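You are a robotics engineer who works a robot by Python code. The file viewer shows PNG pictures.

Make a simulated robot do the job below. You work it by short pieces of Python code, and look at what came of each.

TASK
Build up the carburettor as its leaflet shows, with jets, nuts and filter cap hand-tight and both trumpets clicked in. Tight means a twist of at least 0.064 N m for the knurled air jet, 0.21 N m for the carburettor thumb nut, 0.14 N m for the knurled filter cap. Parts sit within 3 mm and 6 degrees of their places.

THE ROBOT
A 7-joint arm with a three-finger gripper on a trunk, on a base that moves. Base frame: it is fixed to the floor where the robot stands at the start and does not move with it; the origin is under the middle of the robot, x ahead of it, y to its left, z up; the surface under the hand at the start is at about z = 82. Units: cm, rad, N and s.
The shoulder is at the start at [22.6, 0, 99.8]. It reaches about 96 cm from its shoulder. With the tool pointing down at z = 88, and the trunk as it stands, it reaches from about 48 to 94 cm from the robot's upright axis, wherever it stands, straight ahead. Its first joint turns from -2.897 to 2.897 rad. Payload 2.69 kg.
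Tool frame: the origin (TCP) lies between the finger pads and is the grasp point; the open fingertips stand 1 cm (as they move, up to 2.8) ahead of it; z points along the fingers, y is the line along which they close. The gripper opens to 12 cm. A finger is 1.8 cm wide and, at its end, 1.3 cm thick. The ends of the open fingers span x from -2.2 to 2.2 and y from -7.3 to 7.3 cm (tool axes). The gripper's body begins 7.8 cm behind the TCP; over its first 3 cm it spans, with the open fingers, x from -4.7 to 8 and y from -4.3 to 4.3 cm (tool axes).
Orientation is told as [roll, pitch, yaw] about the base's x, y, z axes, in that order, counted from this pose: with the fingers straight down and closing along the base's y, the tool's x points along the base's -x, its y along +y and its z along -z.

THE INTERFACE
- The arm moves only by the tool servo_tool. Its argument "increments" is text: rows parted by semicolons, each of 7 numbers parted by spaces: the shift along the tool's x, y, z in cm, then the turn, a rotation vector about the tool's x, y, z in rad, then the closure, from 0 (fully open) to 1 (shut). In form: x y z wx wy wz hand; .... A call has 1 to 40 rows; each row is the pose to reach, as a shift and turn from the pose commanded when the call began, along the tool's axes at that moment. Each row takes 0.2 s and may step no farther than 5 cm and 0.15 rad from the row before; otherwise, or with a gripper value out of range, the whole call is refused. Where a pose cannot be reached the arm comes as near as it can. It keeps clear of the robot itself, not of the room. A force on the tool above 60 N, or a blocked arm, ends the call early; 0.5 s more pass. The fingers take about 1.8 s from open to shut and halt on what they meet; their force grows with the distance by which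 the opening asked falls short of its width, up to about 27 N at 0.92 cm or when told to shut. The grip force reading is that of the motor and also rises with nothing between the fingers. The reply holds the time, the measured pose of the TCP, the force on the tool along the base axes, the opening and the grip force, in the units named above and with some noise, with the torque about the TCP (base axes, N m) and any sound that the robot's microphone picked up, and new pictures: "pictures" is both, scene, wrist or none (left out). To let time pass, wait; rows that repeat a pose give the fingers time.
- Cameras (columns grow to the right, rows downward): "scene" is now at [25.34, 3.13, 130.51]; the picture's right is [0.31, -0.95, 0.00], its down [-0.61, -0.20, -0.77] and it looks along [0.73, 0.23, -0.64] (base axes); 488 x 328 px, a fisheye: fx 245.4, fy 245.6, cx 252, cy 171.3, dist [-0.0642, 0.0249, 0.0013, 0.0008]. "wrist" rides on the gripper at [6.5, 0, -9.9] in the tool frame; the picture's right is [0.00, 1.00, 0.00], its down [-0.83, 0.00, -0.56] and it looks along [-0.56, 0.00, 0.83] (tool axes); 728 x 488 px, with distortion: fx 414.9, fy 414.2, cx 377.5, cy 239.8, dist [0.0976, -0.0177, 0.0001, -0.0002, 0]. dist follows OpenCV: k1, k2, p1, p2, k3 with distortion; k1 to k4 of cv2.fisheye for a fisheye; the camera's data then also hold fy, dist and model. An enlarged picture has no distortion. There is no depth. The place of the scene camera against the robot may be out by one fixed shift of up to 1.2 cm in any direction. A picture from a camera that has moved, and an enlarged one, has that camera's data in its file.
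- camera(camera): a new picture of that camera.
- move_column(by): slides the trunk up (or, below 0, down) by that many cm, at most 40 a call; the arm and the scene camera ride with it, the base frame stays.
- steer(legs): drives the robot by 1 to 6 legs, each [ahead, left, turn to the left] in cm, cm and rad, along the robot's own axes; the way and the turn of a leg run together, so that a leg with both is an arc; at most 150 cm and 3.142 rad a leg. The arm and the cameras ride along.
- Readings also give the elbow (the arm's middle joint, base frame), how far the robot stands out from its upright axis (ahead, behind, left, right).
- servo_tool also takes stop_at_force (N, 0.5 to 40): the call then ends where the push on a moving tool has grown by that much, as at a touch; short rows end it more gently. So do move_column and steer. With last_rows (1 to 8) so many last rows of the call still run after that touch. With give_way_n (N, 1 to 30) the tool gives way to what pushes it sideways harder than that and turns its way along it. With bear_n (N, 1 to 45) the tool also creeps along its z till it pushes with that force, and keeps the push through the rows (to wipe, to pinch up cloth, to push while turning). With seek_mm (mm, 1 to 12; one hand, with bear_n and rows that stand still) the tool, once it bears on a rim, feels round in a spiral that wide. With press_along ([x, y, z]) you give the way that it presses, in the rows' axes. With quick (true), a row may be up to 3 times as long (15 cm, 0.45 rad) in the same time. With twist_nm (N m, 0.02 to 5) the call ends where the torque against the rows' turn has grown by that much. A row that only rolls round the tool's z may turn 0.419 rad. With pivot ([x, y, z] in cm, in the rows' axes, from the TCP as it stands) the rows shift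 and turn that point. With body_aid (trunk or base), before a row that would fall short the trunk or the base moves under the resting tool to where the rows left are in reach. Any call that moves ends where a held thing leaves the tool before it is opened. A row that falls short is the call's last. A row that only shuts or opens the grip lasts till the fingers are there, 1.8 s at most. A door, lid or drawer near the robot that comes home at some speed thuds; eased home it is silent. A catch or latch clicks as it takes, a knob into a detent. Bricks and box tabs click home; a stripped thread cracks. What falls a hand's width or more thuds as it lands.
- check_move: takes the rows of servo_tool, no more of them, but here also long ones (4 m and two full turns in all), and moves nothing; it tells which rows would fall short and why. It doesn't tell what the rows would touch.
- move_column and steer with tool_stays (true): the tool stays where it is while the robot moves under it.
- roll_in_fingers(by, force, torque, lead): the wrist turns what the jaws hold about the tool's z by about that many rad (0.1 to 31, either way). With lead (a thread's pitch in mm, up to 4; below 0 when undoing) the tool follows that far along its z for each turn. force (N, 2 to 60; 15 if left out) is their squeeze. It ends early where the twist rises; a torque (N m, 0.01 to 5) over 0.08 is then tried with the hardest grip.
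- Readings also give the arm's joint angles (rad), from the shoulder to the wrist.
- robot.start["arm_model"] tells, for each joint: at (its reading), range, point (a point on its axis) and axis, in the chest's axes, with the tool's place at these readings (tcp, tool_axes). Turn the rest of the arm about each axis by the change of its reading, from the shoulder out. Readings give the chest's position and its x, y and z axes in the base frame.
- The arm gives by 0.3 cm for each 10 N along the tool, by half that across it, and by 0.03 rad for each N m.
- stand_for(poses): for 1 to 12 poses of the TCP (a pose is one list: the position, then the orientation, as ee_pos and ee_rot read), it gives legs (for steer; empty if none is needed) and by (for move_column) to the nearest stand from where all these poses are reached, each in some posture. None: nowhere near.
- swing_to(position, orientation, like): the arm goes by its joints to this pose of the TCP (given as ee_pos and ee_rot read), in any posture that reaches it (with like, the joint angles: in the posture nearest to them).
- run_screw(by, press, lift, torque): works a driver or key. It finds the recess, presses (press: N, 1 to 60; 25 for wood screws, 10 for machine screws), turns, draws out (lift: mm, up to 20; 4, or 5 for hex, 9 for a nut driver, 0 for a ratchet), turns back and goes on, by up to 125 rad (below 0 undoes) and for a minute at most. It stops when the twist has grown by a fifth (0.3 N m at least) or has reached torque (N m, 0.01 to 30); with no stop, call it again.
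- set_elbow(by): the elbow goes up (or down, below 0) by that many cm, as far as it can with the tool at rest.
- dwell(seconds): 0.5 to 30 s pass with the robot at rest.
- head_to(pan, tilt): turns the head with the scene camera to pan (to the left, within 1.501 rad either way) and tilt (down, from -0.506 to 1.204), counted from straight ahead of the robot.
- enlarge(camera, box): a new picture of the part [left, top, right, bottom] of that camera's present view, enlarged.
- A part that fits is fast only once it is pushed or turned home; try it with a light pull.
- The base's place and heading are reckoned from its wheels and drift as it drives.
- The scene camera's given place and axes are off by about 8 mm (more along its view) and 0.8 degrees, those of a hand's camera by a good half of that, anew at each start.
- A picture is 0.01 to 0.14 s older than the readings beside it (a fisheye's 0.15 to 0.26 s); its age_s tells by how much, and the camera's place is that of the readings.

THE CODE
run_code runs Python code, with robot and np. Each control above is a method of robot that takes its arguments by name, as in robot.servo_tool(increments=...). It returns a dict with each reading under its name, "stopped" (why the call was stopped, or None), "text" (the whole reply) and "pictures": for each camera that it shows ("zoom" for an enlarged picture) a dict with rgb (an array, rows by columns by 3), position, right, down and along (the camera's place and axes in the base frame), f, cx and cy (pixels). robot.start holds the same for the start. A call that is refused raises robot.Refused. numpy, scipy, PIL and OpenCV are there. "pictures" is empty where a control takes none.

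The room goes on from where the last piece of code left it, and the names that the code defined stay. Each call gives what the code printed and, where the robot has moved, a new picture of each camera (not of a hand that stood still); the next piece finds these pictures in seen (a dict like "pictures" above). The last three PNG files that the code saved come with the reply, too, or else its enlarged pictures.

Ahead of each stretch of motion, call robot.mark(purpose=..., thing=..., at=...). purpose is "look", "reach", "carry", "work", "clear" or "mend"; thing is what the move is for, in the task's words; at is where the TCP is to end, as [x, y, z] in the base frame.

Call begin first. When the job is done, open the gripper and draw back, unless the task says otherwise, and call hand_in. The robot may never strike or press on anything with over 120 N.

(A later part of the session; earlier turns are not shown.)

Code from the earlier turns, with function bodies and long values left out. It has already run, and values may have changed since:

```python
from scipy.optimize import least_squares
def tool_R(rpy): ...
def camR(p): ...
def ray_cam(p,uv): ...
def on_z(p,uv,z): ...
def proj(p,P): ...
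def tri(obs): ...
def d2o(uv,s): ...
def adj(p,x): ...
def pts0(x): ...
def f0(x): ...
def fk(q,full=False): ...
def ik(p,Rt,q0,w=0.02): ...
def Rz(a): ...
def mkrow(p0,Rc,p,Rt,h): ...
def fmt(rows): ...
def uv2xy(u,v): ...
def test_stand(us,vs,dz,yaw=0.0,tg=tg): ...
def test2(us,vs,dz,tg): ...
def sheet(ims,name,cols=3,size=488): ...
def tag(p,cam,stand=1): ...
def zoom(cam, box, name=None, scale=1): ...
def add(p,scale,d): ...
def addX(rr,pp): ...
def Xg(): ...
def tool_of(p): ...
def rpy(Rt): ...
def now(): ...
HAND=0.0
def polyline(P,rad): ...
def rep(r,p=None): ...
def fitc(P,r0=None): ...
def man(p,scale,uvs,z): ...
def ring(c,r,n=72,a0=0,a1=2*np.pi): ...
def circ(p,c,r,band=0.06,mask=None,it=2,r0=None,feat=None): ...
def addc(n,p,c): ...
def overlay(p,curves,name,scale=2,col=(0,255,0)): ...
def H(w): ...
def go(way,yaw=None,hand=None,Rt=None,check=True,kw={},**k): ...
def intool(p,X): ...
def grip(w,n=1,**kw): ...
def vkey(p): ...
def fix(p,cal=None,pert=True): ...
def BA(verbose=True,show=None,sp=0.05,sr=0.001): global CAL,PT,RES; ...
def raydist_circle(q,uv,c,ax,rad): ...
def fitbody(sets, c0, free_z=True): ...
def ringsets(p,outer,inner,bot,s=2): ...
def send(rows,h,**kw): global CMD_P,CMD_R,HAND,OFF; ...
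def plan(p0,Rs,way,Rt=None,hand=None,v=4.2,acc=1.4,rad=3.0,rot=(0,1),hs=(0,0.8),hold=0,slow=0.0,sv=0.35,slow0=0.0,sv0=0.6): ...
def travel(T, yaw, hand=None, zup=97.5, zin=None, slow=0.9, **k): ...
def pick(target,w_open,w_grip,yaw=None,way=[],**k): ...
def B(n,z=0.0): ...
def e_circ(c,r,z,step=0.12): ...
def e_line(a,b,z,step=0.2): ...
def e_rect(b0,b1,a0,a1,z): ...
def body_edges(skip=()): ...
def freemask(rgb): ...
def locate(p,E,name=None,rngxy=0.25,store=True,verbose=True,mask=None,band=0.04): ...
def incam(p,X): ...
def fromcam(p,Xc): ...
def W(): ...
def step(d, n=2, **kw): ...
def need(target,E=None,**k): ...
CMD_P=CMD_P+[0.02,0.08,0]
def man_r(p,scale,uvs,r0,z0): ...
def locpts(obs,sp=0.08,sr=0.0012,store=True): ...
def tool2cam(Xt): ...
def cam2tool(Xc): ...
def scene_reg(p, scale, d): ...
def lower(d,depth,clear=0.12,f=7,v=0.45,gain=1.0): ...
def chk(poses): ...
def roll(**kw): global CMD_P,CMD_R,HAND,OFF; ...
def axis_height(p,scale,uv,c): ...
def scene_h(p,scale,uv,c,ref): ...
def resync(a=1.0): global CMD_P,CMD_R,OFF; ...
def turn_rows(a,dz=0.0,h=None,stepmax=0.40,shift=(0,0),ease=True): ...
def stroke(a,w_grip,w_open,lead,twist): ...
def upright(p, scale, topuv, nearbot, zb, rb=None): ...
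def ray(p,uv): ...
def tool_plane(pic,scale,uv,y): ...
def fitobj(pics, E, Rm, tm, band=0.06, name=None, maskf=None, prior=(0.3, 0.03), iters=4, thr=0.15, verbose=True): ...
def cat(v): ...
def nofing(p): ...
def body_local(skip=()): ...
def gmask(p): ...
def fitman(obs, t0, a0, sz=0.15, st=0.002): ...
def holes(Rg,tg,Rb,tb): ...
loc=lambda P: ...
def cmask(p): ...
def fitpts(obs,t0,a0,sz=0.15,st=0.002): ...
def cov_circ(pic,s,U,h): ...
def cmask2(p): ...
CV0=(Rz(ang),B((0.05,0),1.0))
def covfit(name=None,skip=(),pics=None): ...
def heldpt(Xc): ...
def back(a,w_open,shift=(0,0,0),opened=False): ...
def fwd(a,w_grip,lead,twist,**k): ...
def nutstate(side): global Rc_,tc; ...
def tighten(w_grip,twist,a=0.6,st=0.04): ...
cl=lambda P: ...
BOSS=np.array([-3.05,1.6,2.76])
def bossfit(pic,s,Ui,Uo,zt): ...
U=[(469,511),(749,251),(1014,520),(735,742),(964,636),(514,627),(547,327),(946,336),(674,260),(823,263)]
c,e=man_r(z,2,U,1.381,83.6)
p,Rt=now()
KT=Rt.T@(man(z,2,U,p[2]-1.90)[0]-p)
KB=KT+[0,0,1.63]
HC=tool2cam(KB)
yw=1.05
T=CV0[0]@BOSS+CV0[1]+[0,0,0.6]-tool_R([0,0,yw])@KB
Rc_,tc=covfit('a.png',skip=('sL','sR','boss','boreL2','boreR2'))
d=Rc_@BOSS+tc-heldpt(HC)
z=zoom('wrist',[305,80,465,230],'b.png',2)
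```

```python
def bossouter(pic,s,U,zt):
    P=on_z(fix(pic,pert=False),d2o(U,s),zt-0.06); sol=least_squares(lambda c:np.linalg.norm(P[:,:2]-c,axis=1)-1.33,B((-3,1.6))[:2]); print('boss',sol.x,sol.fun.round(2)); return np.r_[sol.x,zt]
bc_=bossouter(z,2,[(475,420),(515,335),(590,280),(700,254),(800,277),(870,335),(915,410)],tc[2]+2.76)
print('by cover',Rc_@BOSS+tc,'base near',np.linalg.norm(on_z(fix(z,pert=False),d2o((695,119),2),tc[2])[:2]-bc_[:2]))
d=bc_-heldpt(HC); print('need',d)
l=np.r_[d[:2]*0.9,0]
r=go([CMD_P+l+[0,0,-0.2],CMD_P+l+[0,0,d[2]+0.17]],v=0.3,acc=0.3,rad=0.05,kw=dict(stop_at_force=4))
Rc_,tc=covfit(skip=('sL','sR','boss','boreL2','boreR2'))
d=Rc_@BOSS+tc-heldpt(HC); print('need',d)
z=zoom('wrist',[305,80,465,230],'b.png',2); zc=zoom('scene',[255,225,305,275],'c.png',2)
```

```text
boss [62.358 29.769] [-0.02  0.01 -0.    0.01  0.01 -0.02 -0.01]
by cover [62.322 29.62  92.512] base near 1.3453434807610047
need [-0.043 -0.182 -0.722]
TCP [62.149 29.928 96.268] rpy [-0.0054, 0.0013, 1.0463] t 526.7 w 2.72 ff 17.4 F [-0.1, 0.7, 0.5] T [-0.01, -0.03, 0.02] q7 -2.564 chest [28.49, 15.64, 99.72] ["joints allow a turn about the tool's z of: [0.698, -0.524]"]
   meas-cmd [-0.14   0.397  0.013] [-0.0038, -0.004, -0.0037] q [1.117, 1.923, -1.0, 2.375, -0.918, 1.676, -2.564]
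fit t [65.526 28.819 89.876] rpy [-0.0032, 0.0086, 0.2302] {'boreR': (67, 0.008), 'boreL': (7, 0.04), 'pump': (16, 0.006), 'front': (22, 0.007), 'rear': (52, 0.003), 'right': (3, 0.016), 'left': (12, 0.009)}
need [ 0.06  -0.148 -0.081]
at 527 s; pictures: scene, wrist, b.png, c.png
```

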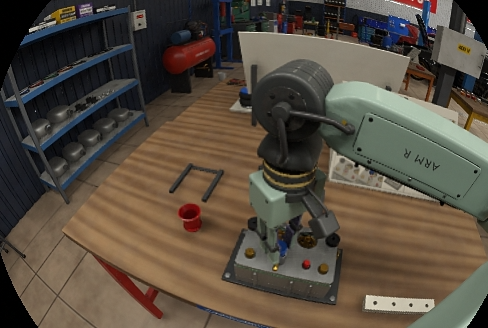

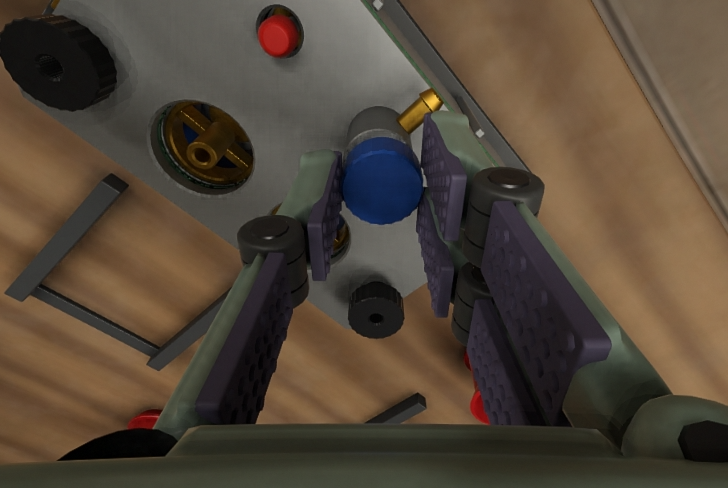

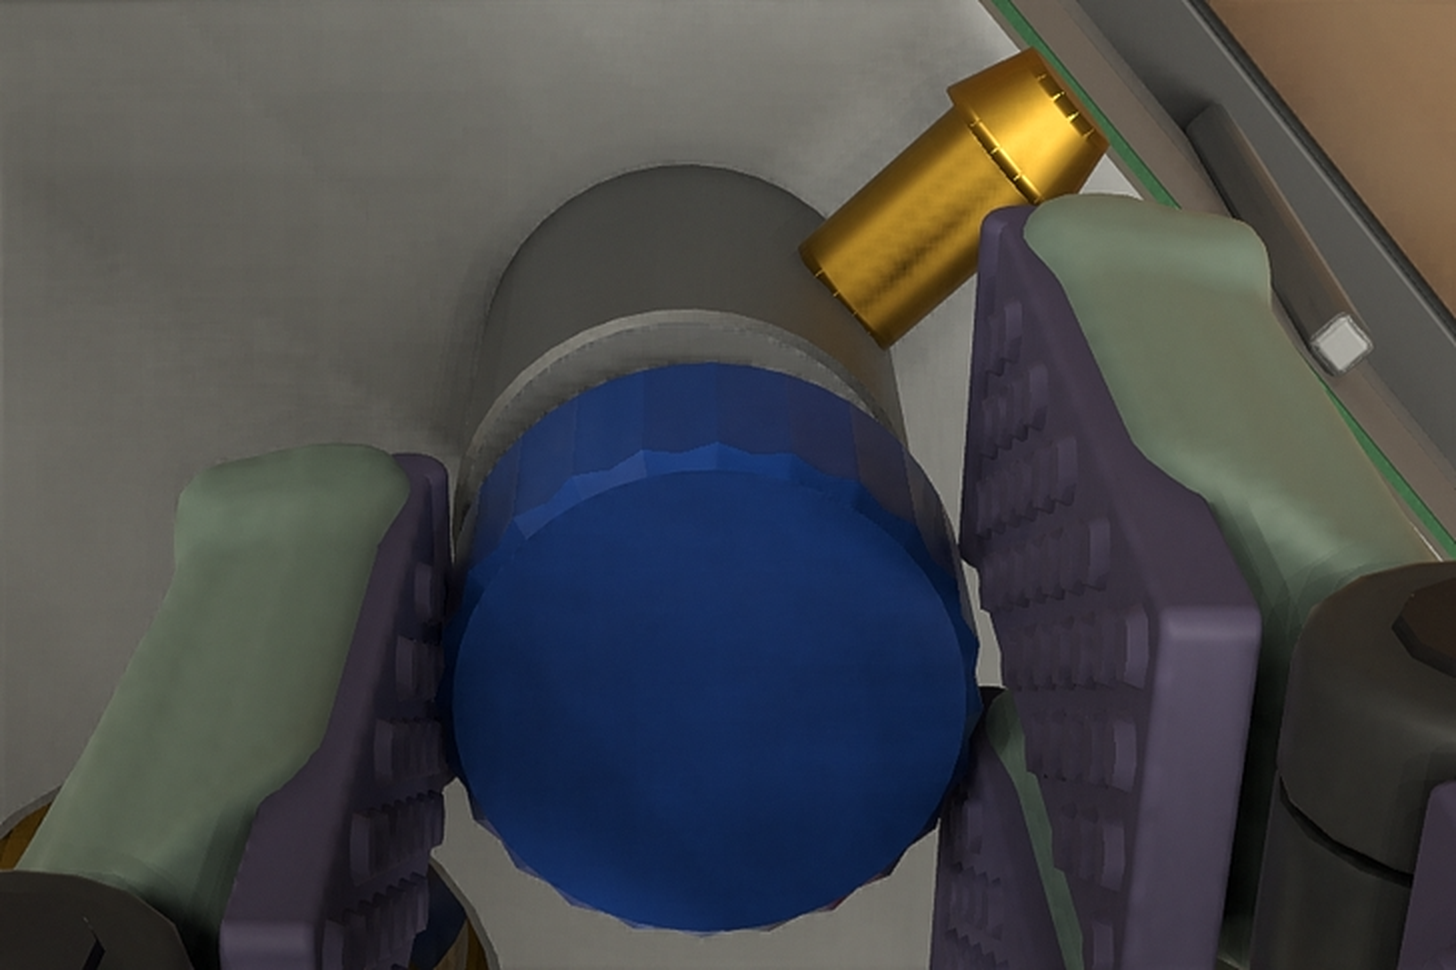

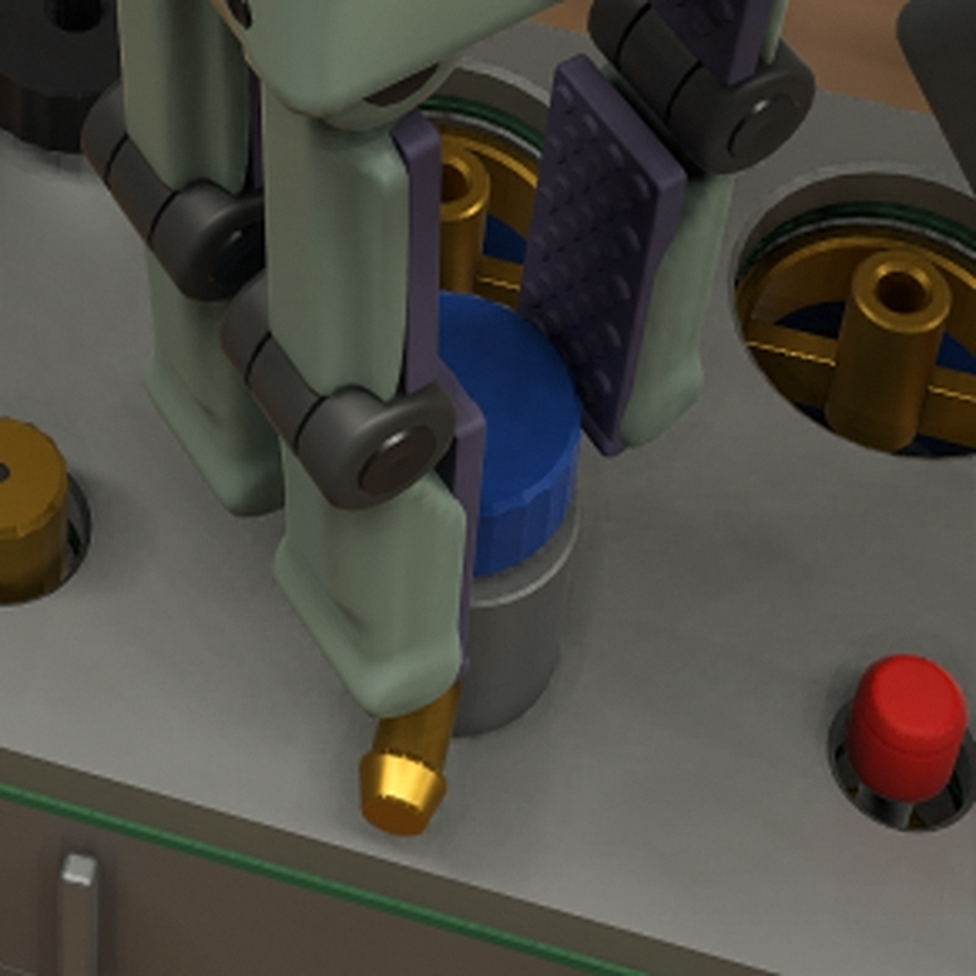

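```python
def boss3(pic,s,Ut,Ub,z0):
    q=fix(pic,pert=False)
    def f(x): 
        return np.r_[(np.linalg.norm(on_z(q,d2o(Ut,s),x[2]+2.70)[:,:2]-x[:2],axis=1)-1.335)/0.01,(np.linalg.norm(on_z(q,d2o(Ub,s),x[2])[:,:2]-x[:2],axis=1)-1.335)/0.01,(x[2]-z0)/0.05]
    s_=least_squares(f,np.r_[B((-3,1.6))[:2],z0]); print('boss',s_.x,(s_.fun*0.01).round(2)); return s_.x+[0,0,2.76]
bc_=boss3(z,2,[(457,490),(490,410),(560,345),(690,309),(800,337),(870,395)],[(490,300),(545,215),(610,177),(682,164),(760,180),(825,217)],89.88)
d=bc_-heldpt(HC); print('need',d,'tool',now()[1].T@d)
Rc_,tc=covfit('a.png',skip=('sL','sR','boss','boreL2','boreR2','front','left','right'))
```

```text
boss [62.206 29.735 89.845] [-0.03 -0.01 -0.    0.01 -0.   -0.02 -0.    0.02  0.01  0.01 -0.01 -0.   -0.01]
need [ 0.053 -0.109 -0.133] tool [ 0.067 -0.1    0.134]
fit t [65.625 28.826 89.661] rpy [-0.0061, -0.0058, 0.2283] {'boreR': (74, 0.008), 'boreL': (19, 0.017), 'pump': (7, 0.009), 'rear': (52, 0.003)}
at 527 s; pictures: a.png
```

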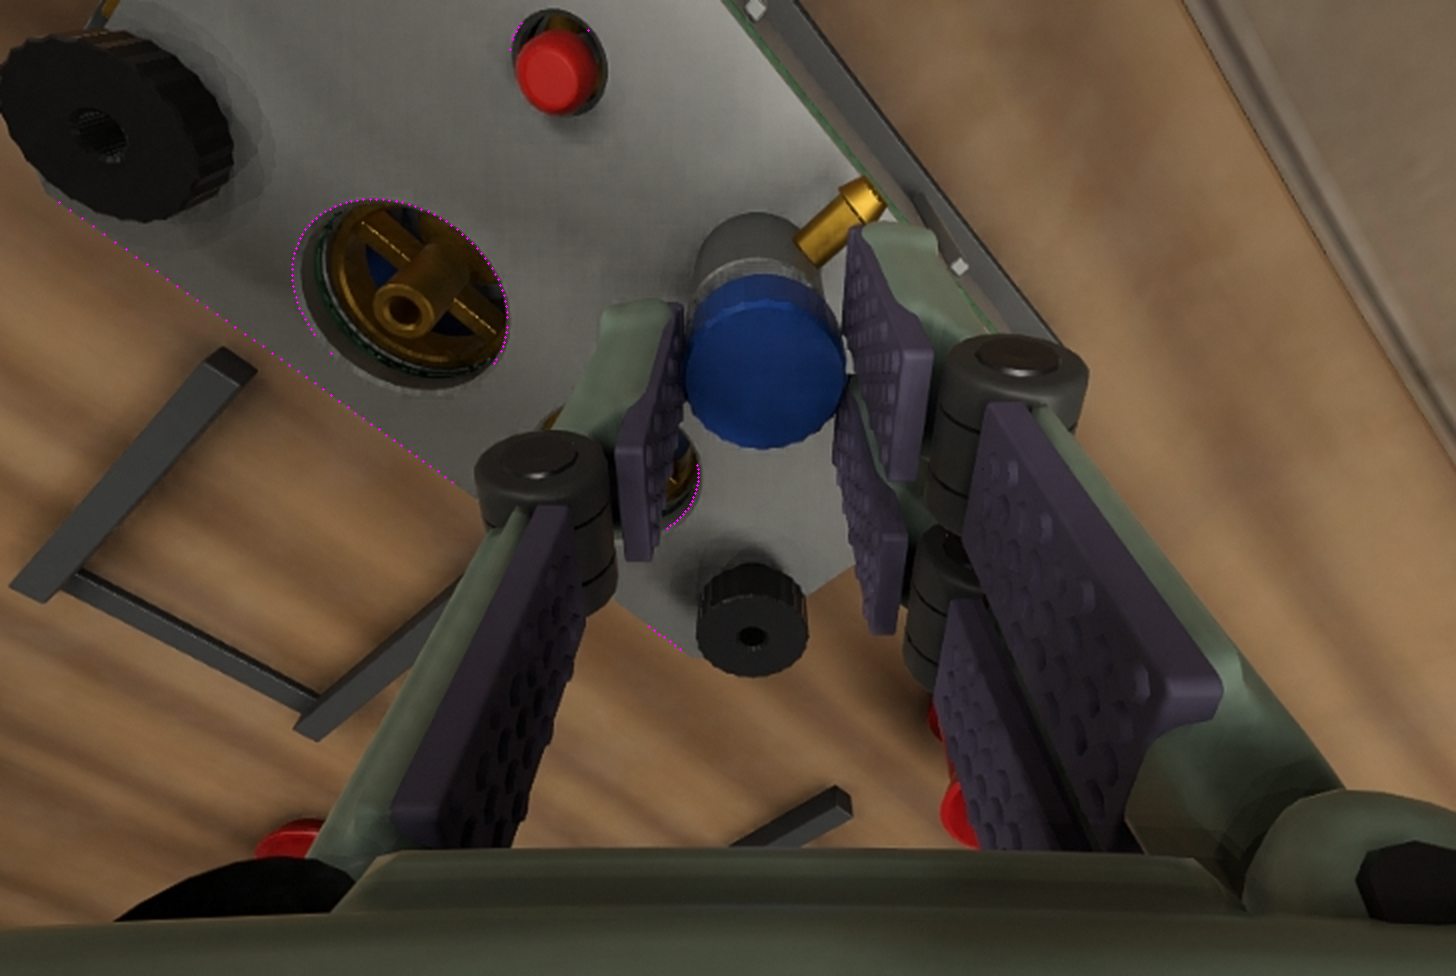

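```python
l=np.r_[d[:2]*0.9,0]; p0=now()[0]
r=go([CMD_P+l+[0,0,0.0],CMD_P+l+[0,0,-0.8]],v=0.2,acc=0.3,rad=0.02,slow0=0.3,sv0=0.1,kw=dict(stop_at_force=5)); print(now()[0]-p0)
z=zoom('wrist',[305,80,465,230],'b.png',2); zc=zoom('scene',[255,225,305,275],'c.png',2)
```

```text
TCP [62.238 29.894 96.196] rpy [-0.0019, -0.0029, 1.0501] t 528.3 w 2.77 ff 14.2 F [1.8, 0.1, 1.3] T [0.03, 0.0, 0.01] STOPPED: stopped in row 6: the force on the tool changed by as much as was asked; the commanded pose now lies on the row's line, as far along as the tool got q7 -2.567 chest [28.5, 15.64, 99.71] ["joints allow a turn about the tool's z of: [0.698, -0.524]", "stopped in row 6: the force on the tool changed by as much as was asked; the commanded pose now lies on the row's line, as far along as the tool got"]
   meas-cmd [-0.097  0.458  0.006] [0.0016, -0.0031, 0.0001] q [1.121, 1.916, -1.0, 2.379, -0.923, 1.677, -2.567]
[ 0.089 -0.034 -0.072]
at 528 s; pictures: scene, wrist, b.png, c.png
```

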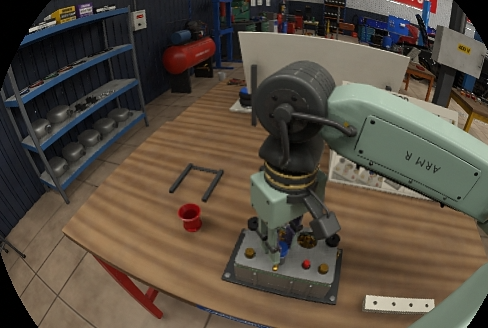

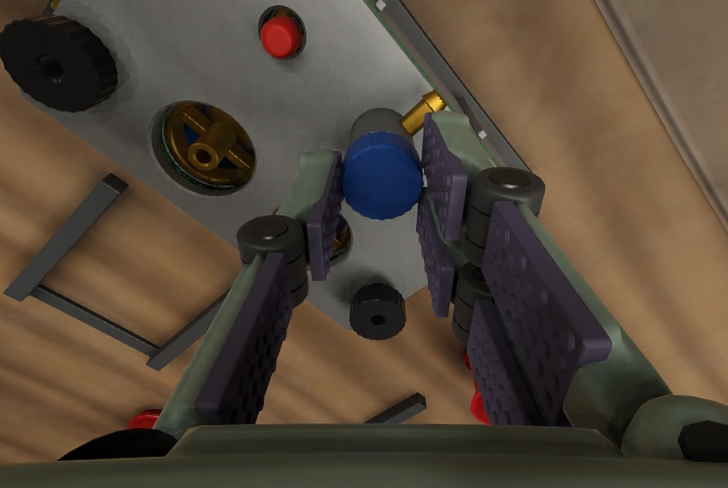

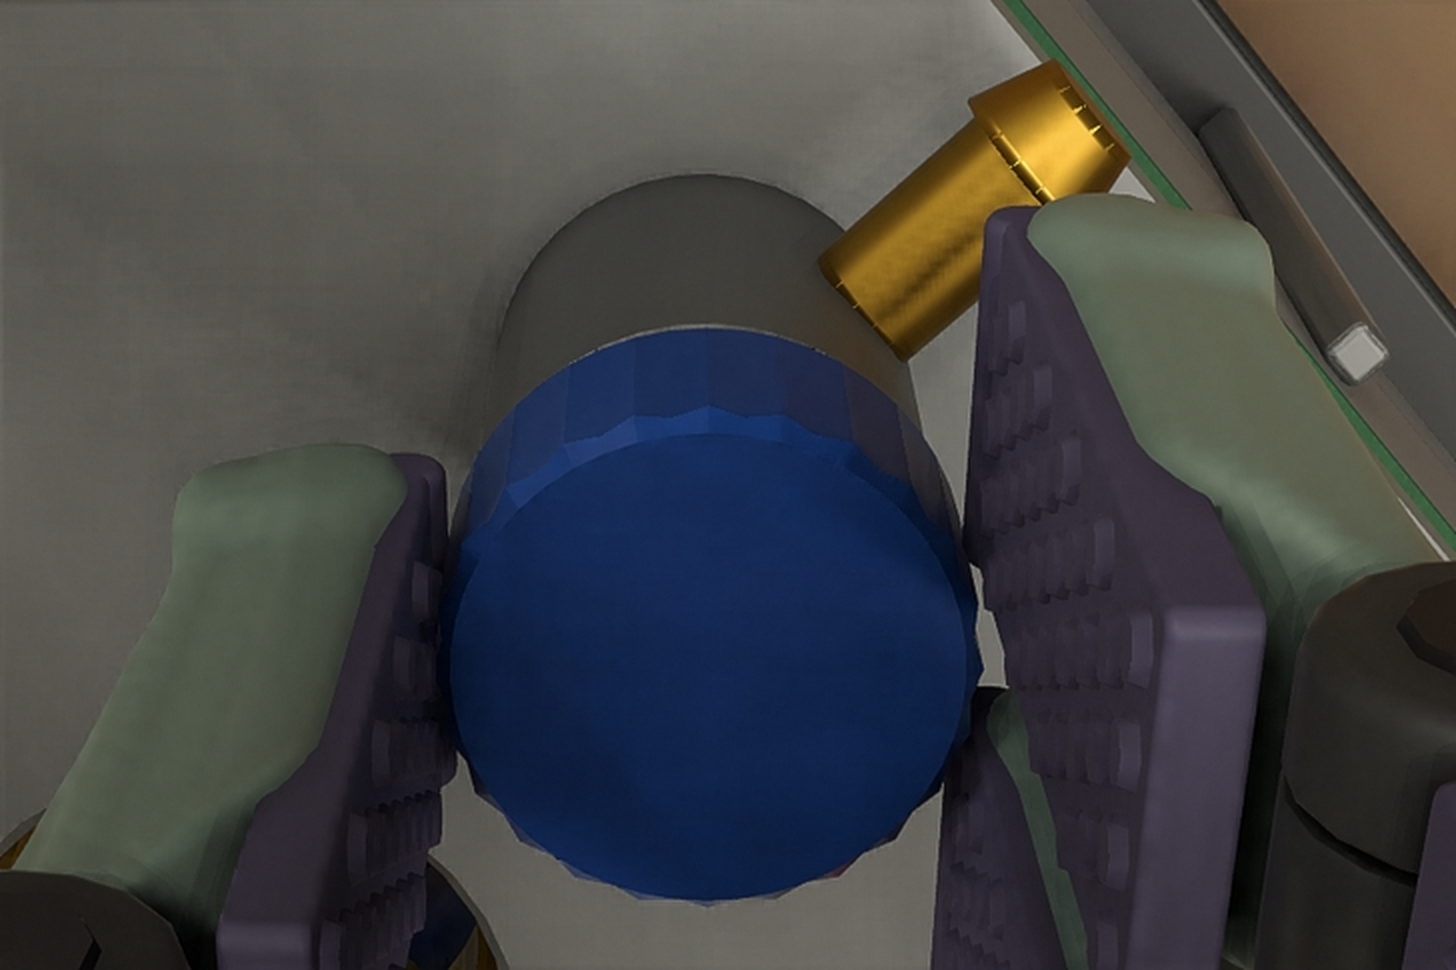

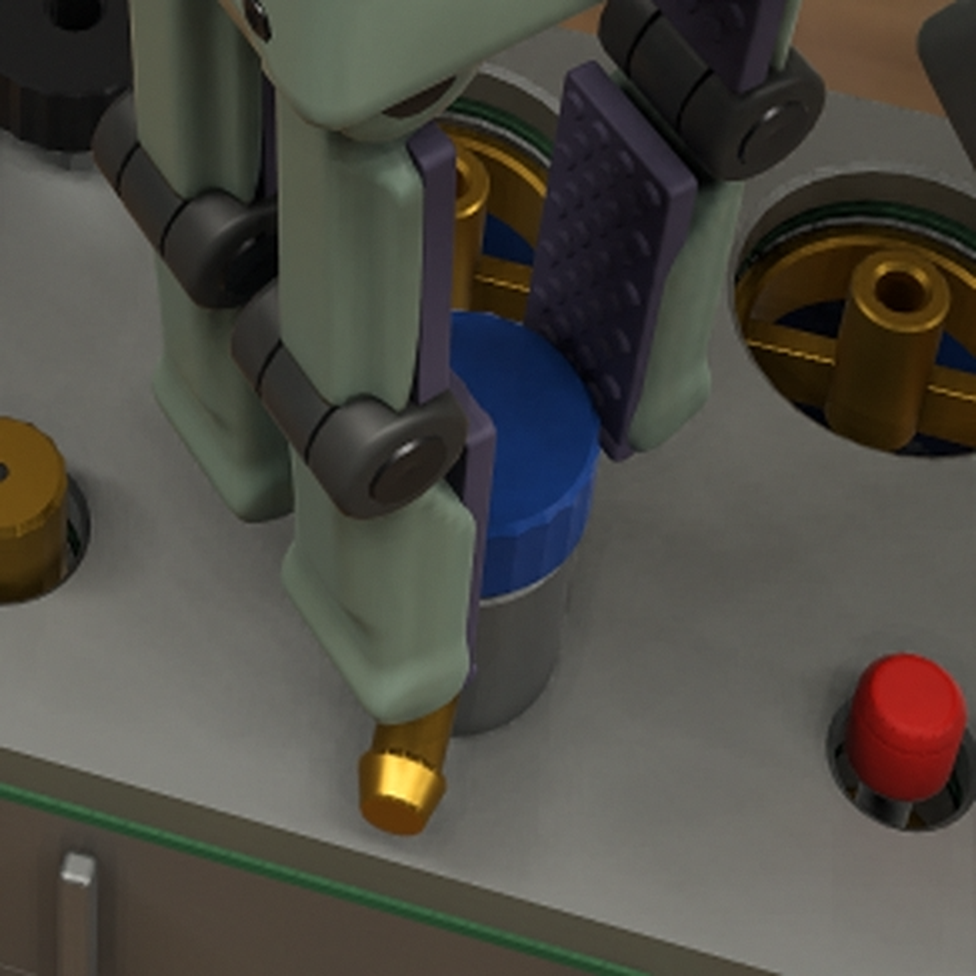

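```python
zc2=zoom('scene',[268,238,294,266],'c.png',2)
bc_=boss3(z,2,[(705,323),(620,340),(800,344)],[(505,310),(560,225),(625,187),(697,174),(775,191),(838,228)],89.88)
p,Rt=now(); print('boss in tool',Rt.T@(bc_-p))
U=[(436,665),(710,406),(984,670),(707,906),(507,487),(912,488),(476,793),(940,795),(636,415),(785,415)]
c,e=man_r(z,2,U,1.381,94.3); print('cap by radius',Rt.T@(c-p),e)
for zz in (1.8,1.9,2.0,2.1): print(zz,Rt.T@(man(z,2,U,p[2]-zz)[0]-p))
print(r['text'])
```

```text
boss [62.238 29.805 89.856] [ 0.01 -0.01 -0.01 -0.02  0.01  0.01  0.01 -0.01 -0.01 -0.  ]
boss in tool [ 0.088 -0.038  3.579]
cap by radius [ 0.22  -0.031  1.966] 0.0034806977841924658
1.8 [ 0.301 -0.034  1.799]
1.9 [ 0.253 -0.032  1.899]
2.0 [ 0.204 -0.03   1.999]
2.1 [ 0.155 -0.027  2.1  ]
time_s: 528.3
ee_pos: [62.24, 29.62, 96.22]
ee_rot: [-0.001, -0.002, 1.05]
contact_force: [1.8, 0.1, 1.3]
ft_torque: [0.03, 0.0, 0.01]
gripper_width: 2.77
finger_force: 14.2
joint angles: [1.121, 1.916, -1.0, 2.379, -0.923, 1.677, -2.567]
elbow: [61.21, -6.19, 113.53]
joints allow a turn about the tool's z of: [0.698, -0.524]
trunk travel left (down, up): [-57.5, 3.8]
robot x, y, heading: [15.99, 13.03, 0.227]
stands out: [53.6, 30.6, 30.6, 34.9]
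chest position: [28.5, 15.64, 99.71]
chest axes: [[0.9741, 0.2259, -0.0001], [-0.2259, 0.9741, 0.0], [0.0, 0.0, 1.0]]
head pan, tilt: [0.311, 0.695]
stopped in row 6: the force on the tool changed by as much as was asked; the commanded pose now lies on the row's line, as far along as the tool got
at 528 s; pictures: c.png
```

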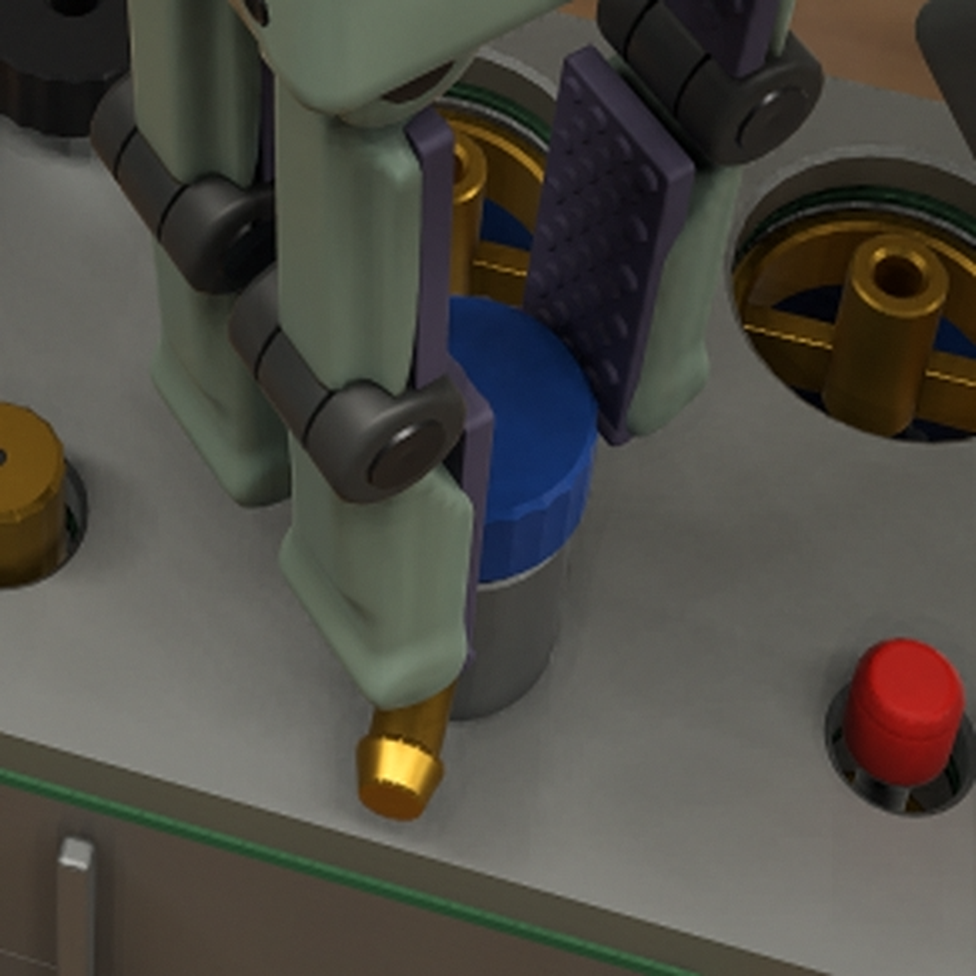

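```python
robot.mark(purpose='work',thing='blue filter cap',at=[62.25,29.7,95.8])
rows=turn_rows(5.2,0.105,HAND); rows=[r_+np.r_[0,0,0.04,0,0,0,0] for r_ in rows]
r=send(rows,HAND,twist_nm=0.09)
if r['stopped']: resync(1.0)
z=zoom('wrist',[305,80,465,230],'b.png',2); zc=zoom('scene',[255,225,305,275],'c.png',2)
```

```text
TCP [62.154 29.827 96.041] rpy [-0.0058, -0.0006, 2.1319] t 531.4 w 2.77 ff 14.5 F [0.2, -0.6, 2.6] T [-0.05, -0.01, 0.03] q7 2.573 chest [28.39, 15.71, 99.77] ["joints allow a turn about the tool's z of: [0.349, -5.76]"]
   meas-cmd [-0.181  0.39  -0.004] [0.0036, -0.0046, -0.0013] q [1.178, 2.002, -1.018, 2.381, -0.887, 1.597, 2.573]
at 531 s; pictures: scene, wrist, b.png, c.png
```

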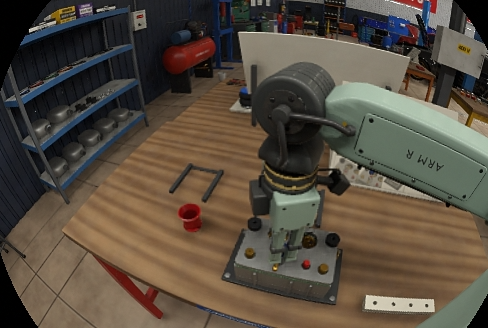

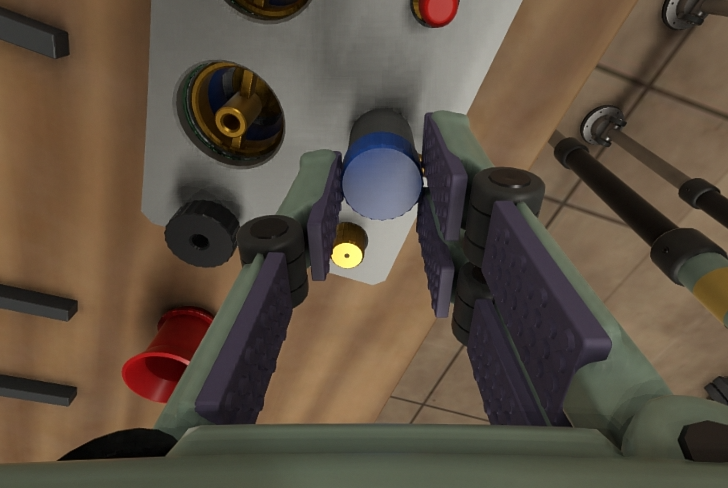

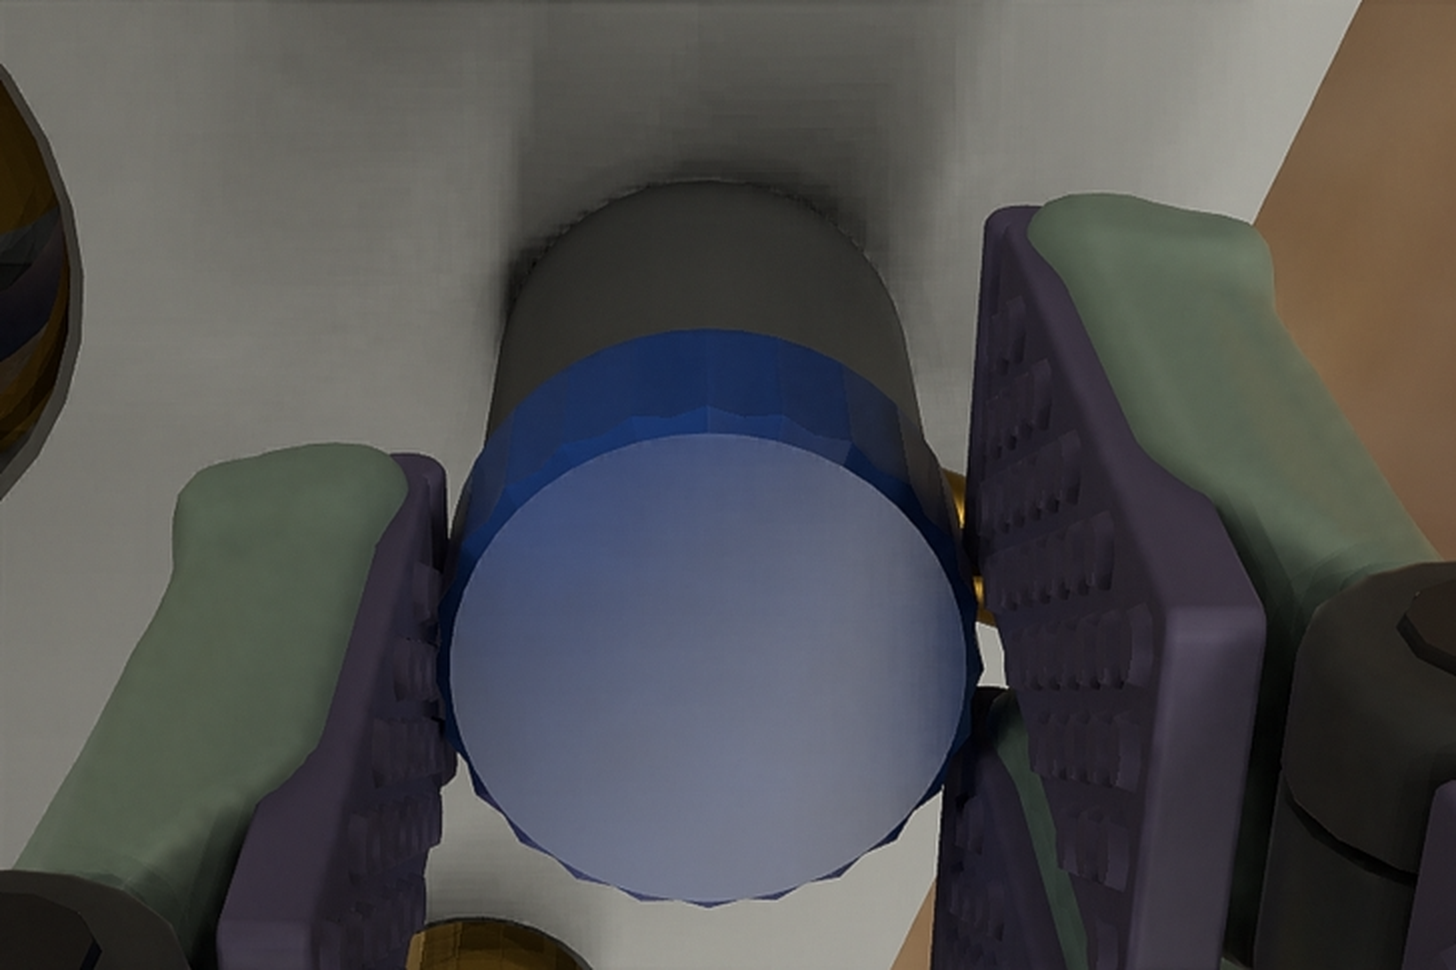

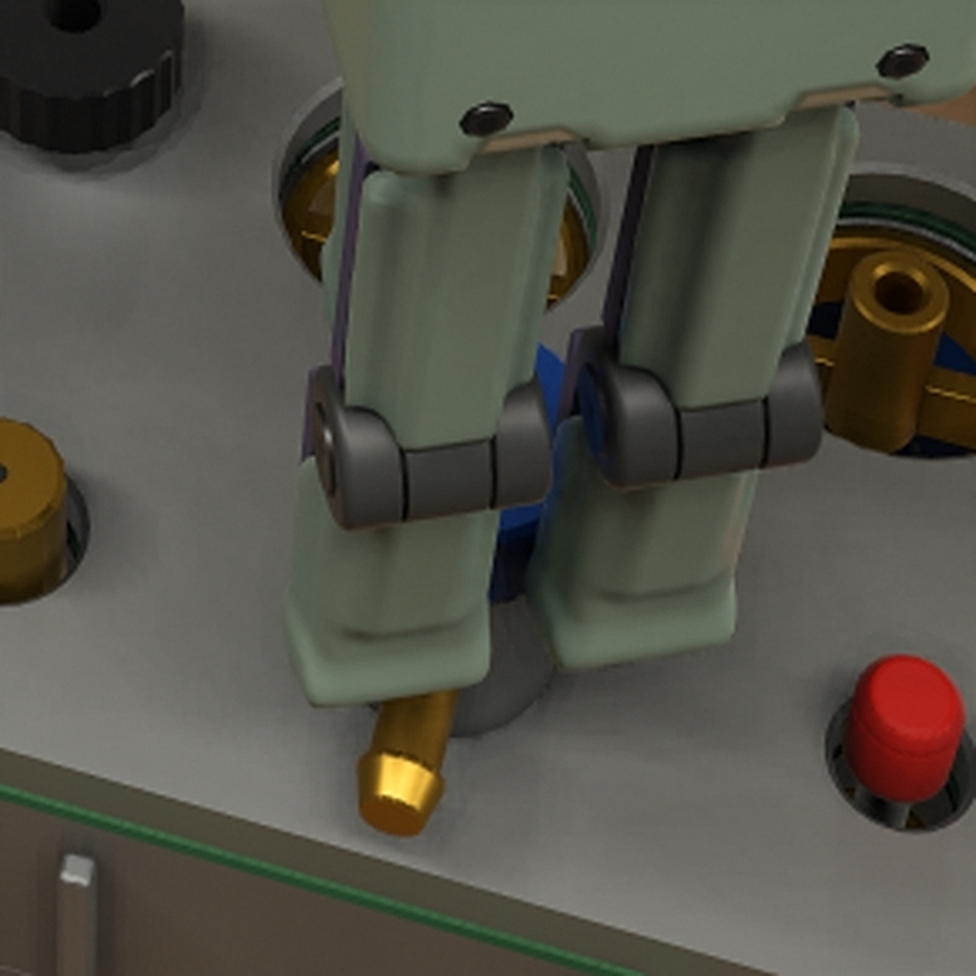

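```python
for i in range(3):
    back(5.2,3.6,shift=(0,0,-0.15) if i==0 else (0,0,0))
    r=fwd(5.2,2.2,1.25,0.08)
    if r['stopped']: resync(1.0); break
    if np.linalg.norm(r['contact_force'])>7: break
z=zoom('wrist',[305,80,465,230],'b.png',2); zc=zoom('scene',[255,225,305,275],'c.png',2)
```

```text
TCP [62.257 29.707 95.86 ] rpy [-0.0013, 0.0011, 1.0512] t 535.0 w 3.57 ff 0.0 F [-0.2, 0.5, 0.3] T [0.0, -0.01, -0.03] q7 -2.506 chest [28.41, 15.69, 99.99] ["joints allow a turn about the tool's z of: [1.047, -0.524]"]
   meas-cmd [-0.079  0.27  -0.035] [-0.0016, -0.0006, 0.0012] q [1.063, 1.824, -0.984, 2.386, -0.96, 1.758, -2.506]
TCP [62.22  29.756 95.87 ] rpy [-0.0049, 0.004, 2.1338] t 538.9 w 2.71 ff 12.8 F [0.0, -2.4, -0.1] T [-0.02, -0.06, 0.05] q7 2.594 chest [28.55, 15.77, 99.74] ["joints allow a turn about the tool's z of: [0.349, -5.76]"]
   meas-cmd [-0.115  0.32   0.079] [-0.0008, -0.0062, 0.0006] q [1.157, 1.97, -1.019, 2.386, -0.908, 1.62, 2.594]
TCP [62.312 29.859 95.905] rpy [-0.0027, -0.0058, 1.0514] t 542.6 w 3.50 ff 0.1 F [-0.6, -0.3, -0.4] T [0.0, -0.07, 0.0] q7 -2.494 chest [28.37, 15.69, 99.86] ["joints allow a turn about the tool's z of: [1.047, -0.524]"]
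   meas-cmd [-0.023  0.422  0.114] [0.0036, -0.0052, 0.0013] q [1.052, 1.805, -0.977, 2.388, -0.972, 1.772, -2.494]
TCP [62.262 29.789 95.831] rpy [-0.0031, 0.0024, 2.1311] t 546.5 w 2.74 ff 13.4 F [0.4, 0.6, 0.8] T [0.08, -0.05, 0.03] q7 2.58 chest [28.36, 15.68, 99.88] ["joints allow a turn about the tool's z of: [0.349, -5.76]"]
   meas-cmd [-0.074  0.353  0.143] [-0.0004, -0.0039, -0.0021] q [1.176, 1.997, -1.028, 2.389, -0.897, 1.59, 2.58]
TCP [62.35  29.742 95.846] rpy [0.0, 0.0001, 1.0514] t 550.2 w 3.53 ff 0.1 F [0.6, -0.1, 0.3] T [0.01, 0.0, 0.0] q7 -2.48 chest [28.49, 15.72, 99.66] ["joints allow a turn about the tool's z of: [1.222, -0.524]"]
   meas-cmd [0.014 0.306 0.159] [-0.0001, 0.0, 0.0014] q [1.035, 1.787, -0.97, 2.382, -0.972, 1.798, -2.48]
TCP [62.244 29.482 95.728] rpy [-0.0026, 0.0028, -1.9828] t 553.2 w 2.71 ff 13.6 F [-0.8, 0.2, -0.5] T [0.01, 0.04, -0.1] STOPPED: stopped in row 11: the torque grew by the amount asked; the commanded pose is now the measured one q7 0.438 chest [28.44, 15.89, 99.89] ["joints allow a turn about the tool's z of: [0.524, -3.665]", 'stopped in row 11: the torque grew by the amount asked; the commanded pose is now the measured one']
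   meas-cmd [-0.092  0.045  0.101] [0.0036, 0.0013, -0.0028] q [1.148, 1.946, -1.021, 2.391, -0.918, 1.63, 0.438]
at 553 s; pictures: scene, wrist, b.png, c.png
```

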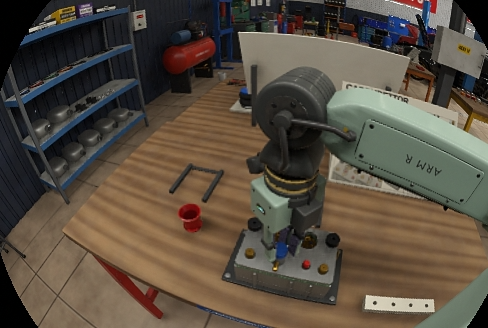

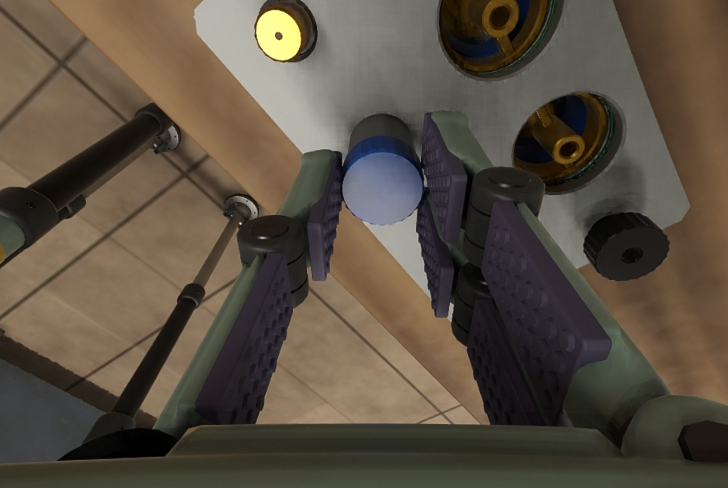

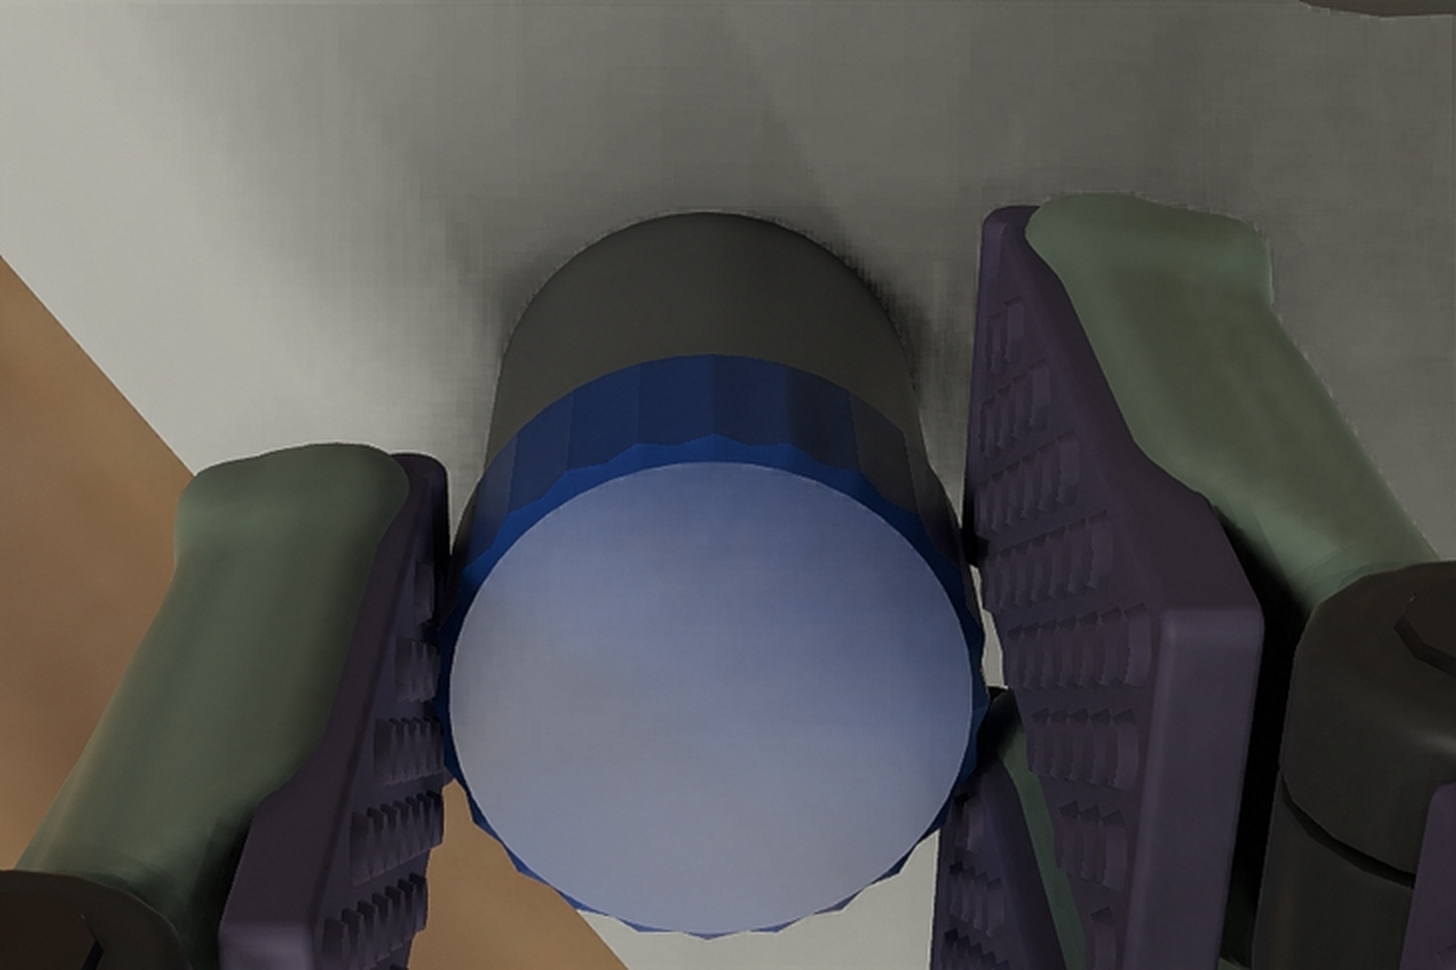

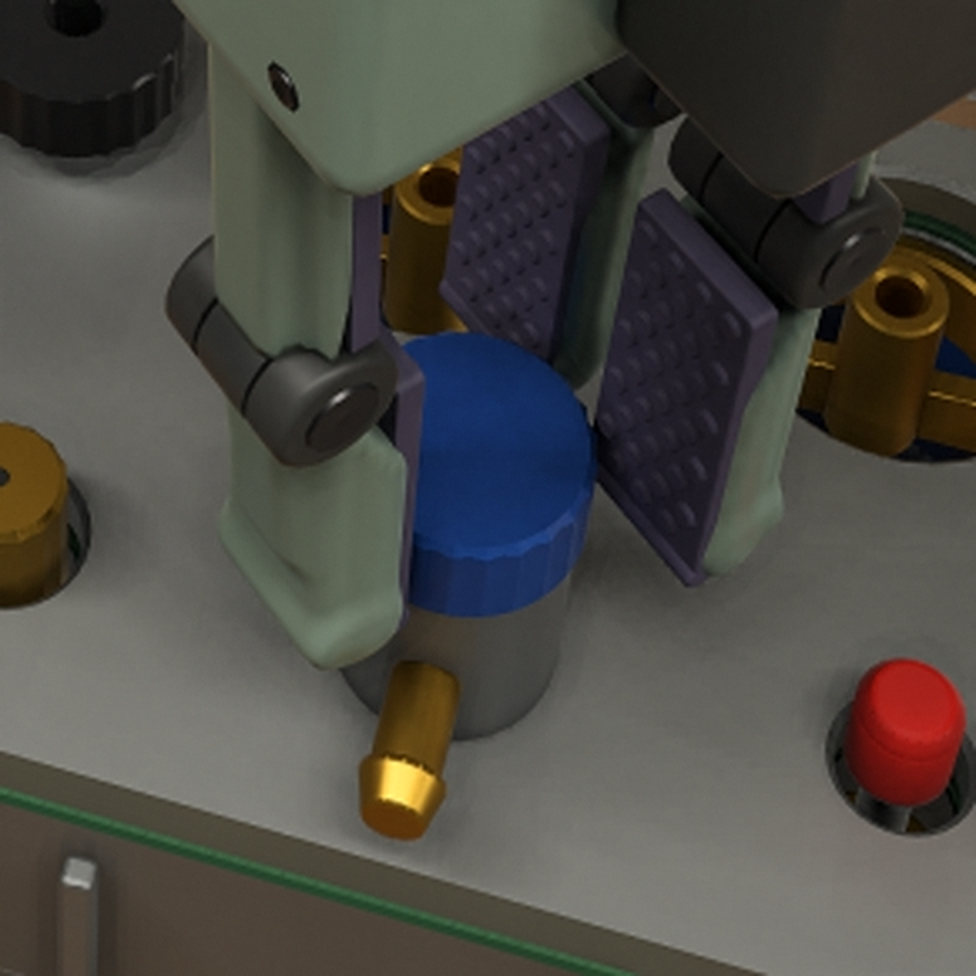

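```python
za=z
r=tighten(1.6,0.34,a=0.15,st=0.025)
z=zoom('wrist',[305,80,465,230],'b.png',2)
```

```text
TCP [62.269 29.545 95.561] rpy [-0.0052, 0.0054, -2.1279] t 555.1 w 2.71 ff 26.0 F [1.0, 0.7, 0.2] T [0.03, -0.02, 0.18] q7 0.599 chest [28.46, 15.72, 99.66] ["joints allow a turn about the tool's z of: [0.698, -3.84]"]
   meas-cmd [ 0.025  0.063 -0.167] [0.0037, 0.0002, 0.0049] q [1.136, 1.927, -1.016, 2.389, -0.925, 1.649, 0.599]
   turned 0.145
at 555 s; pictures: scene, wrist, b.png
```

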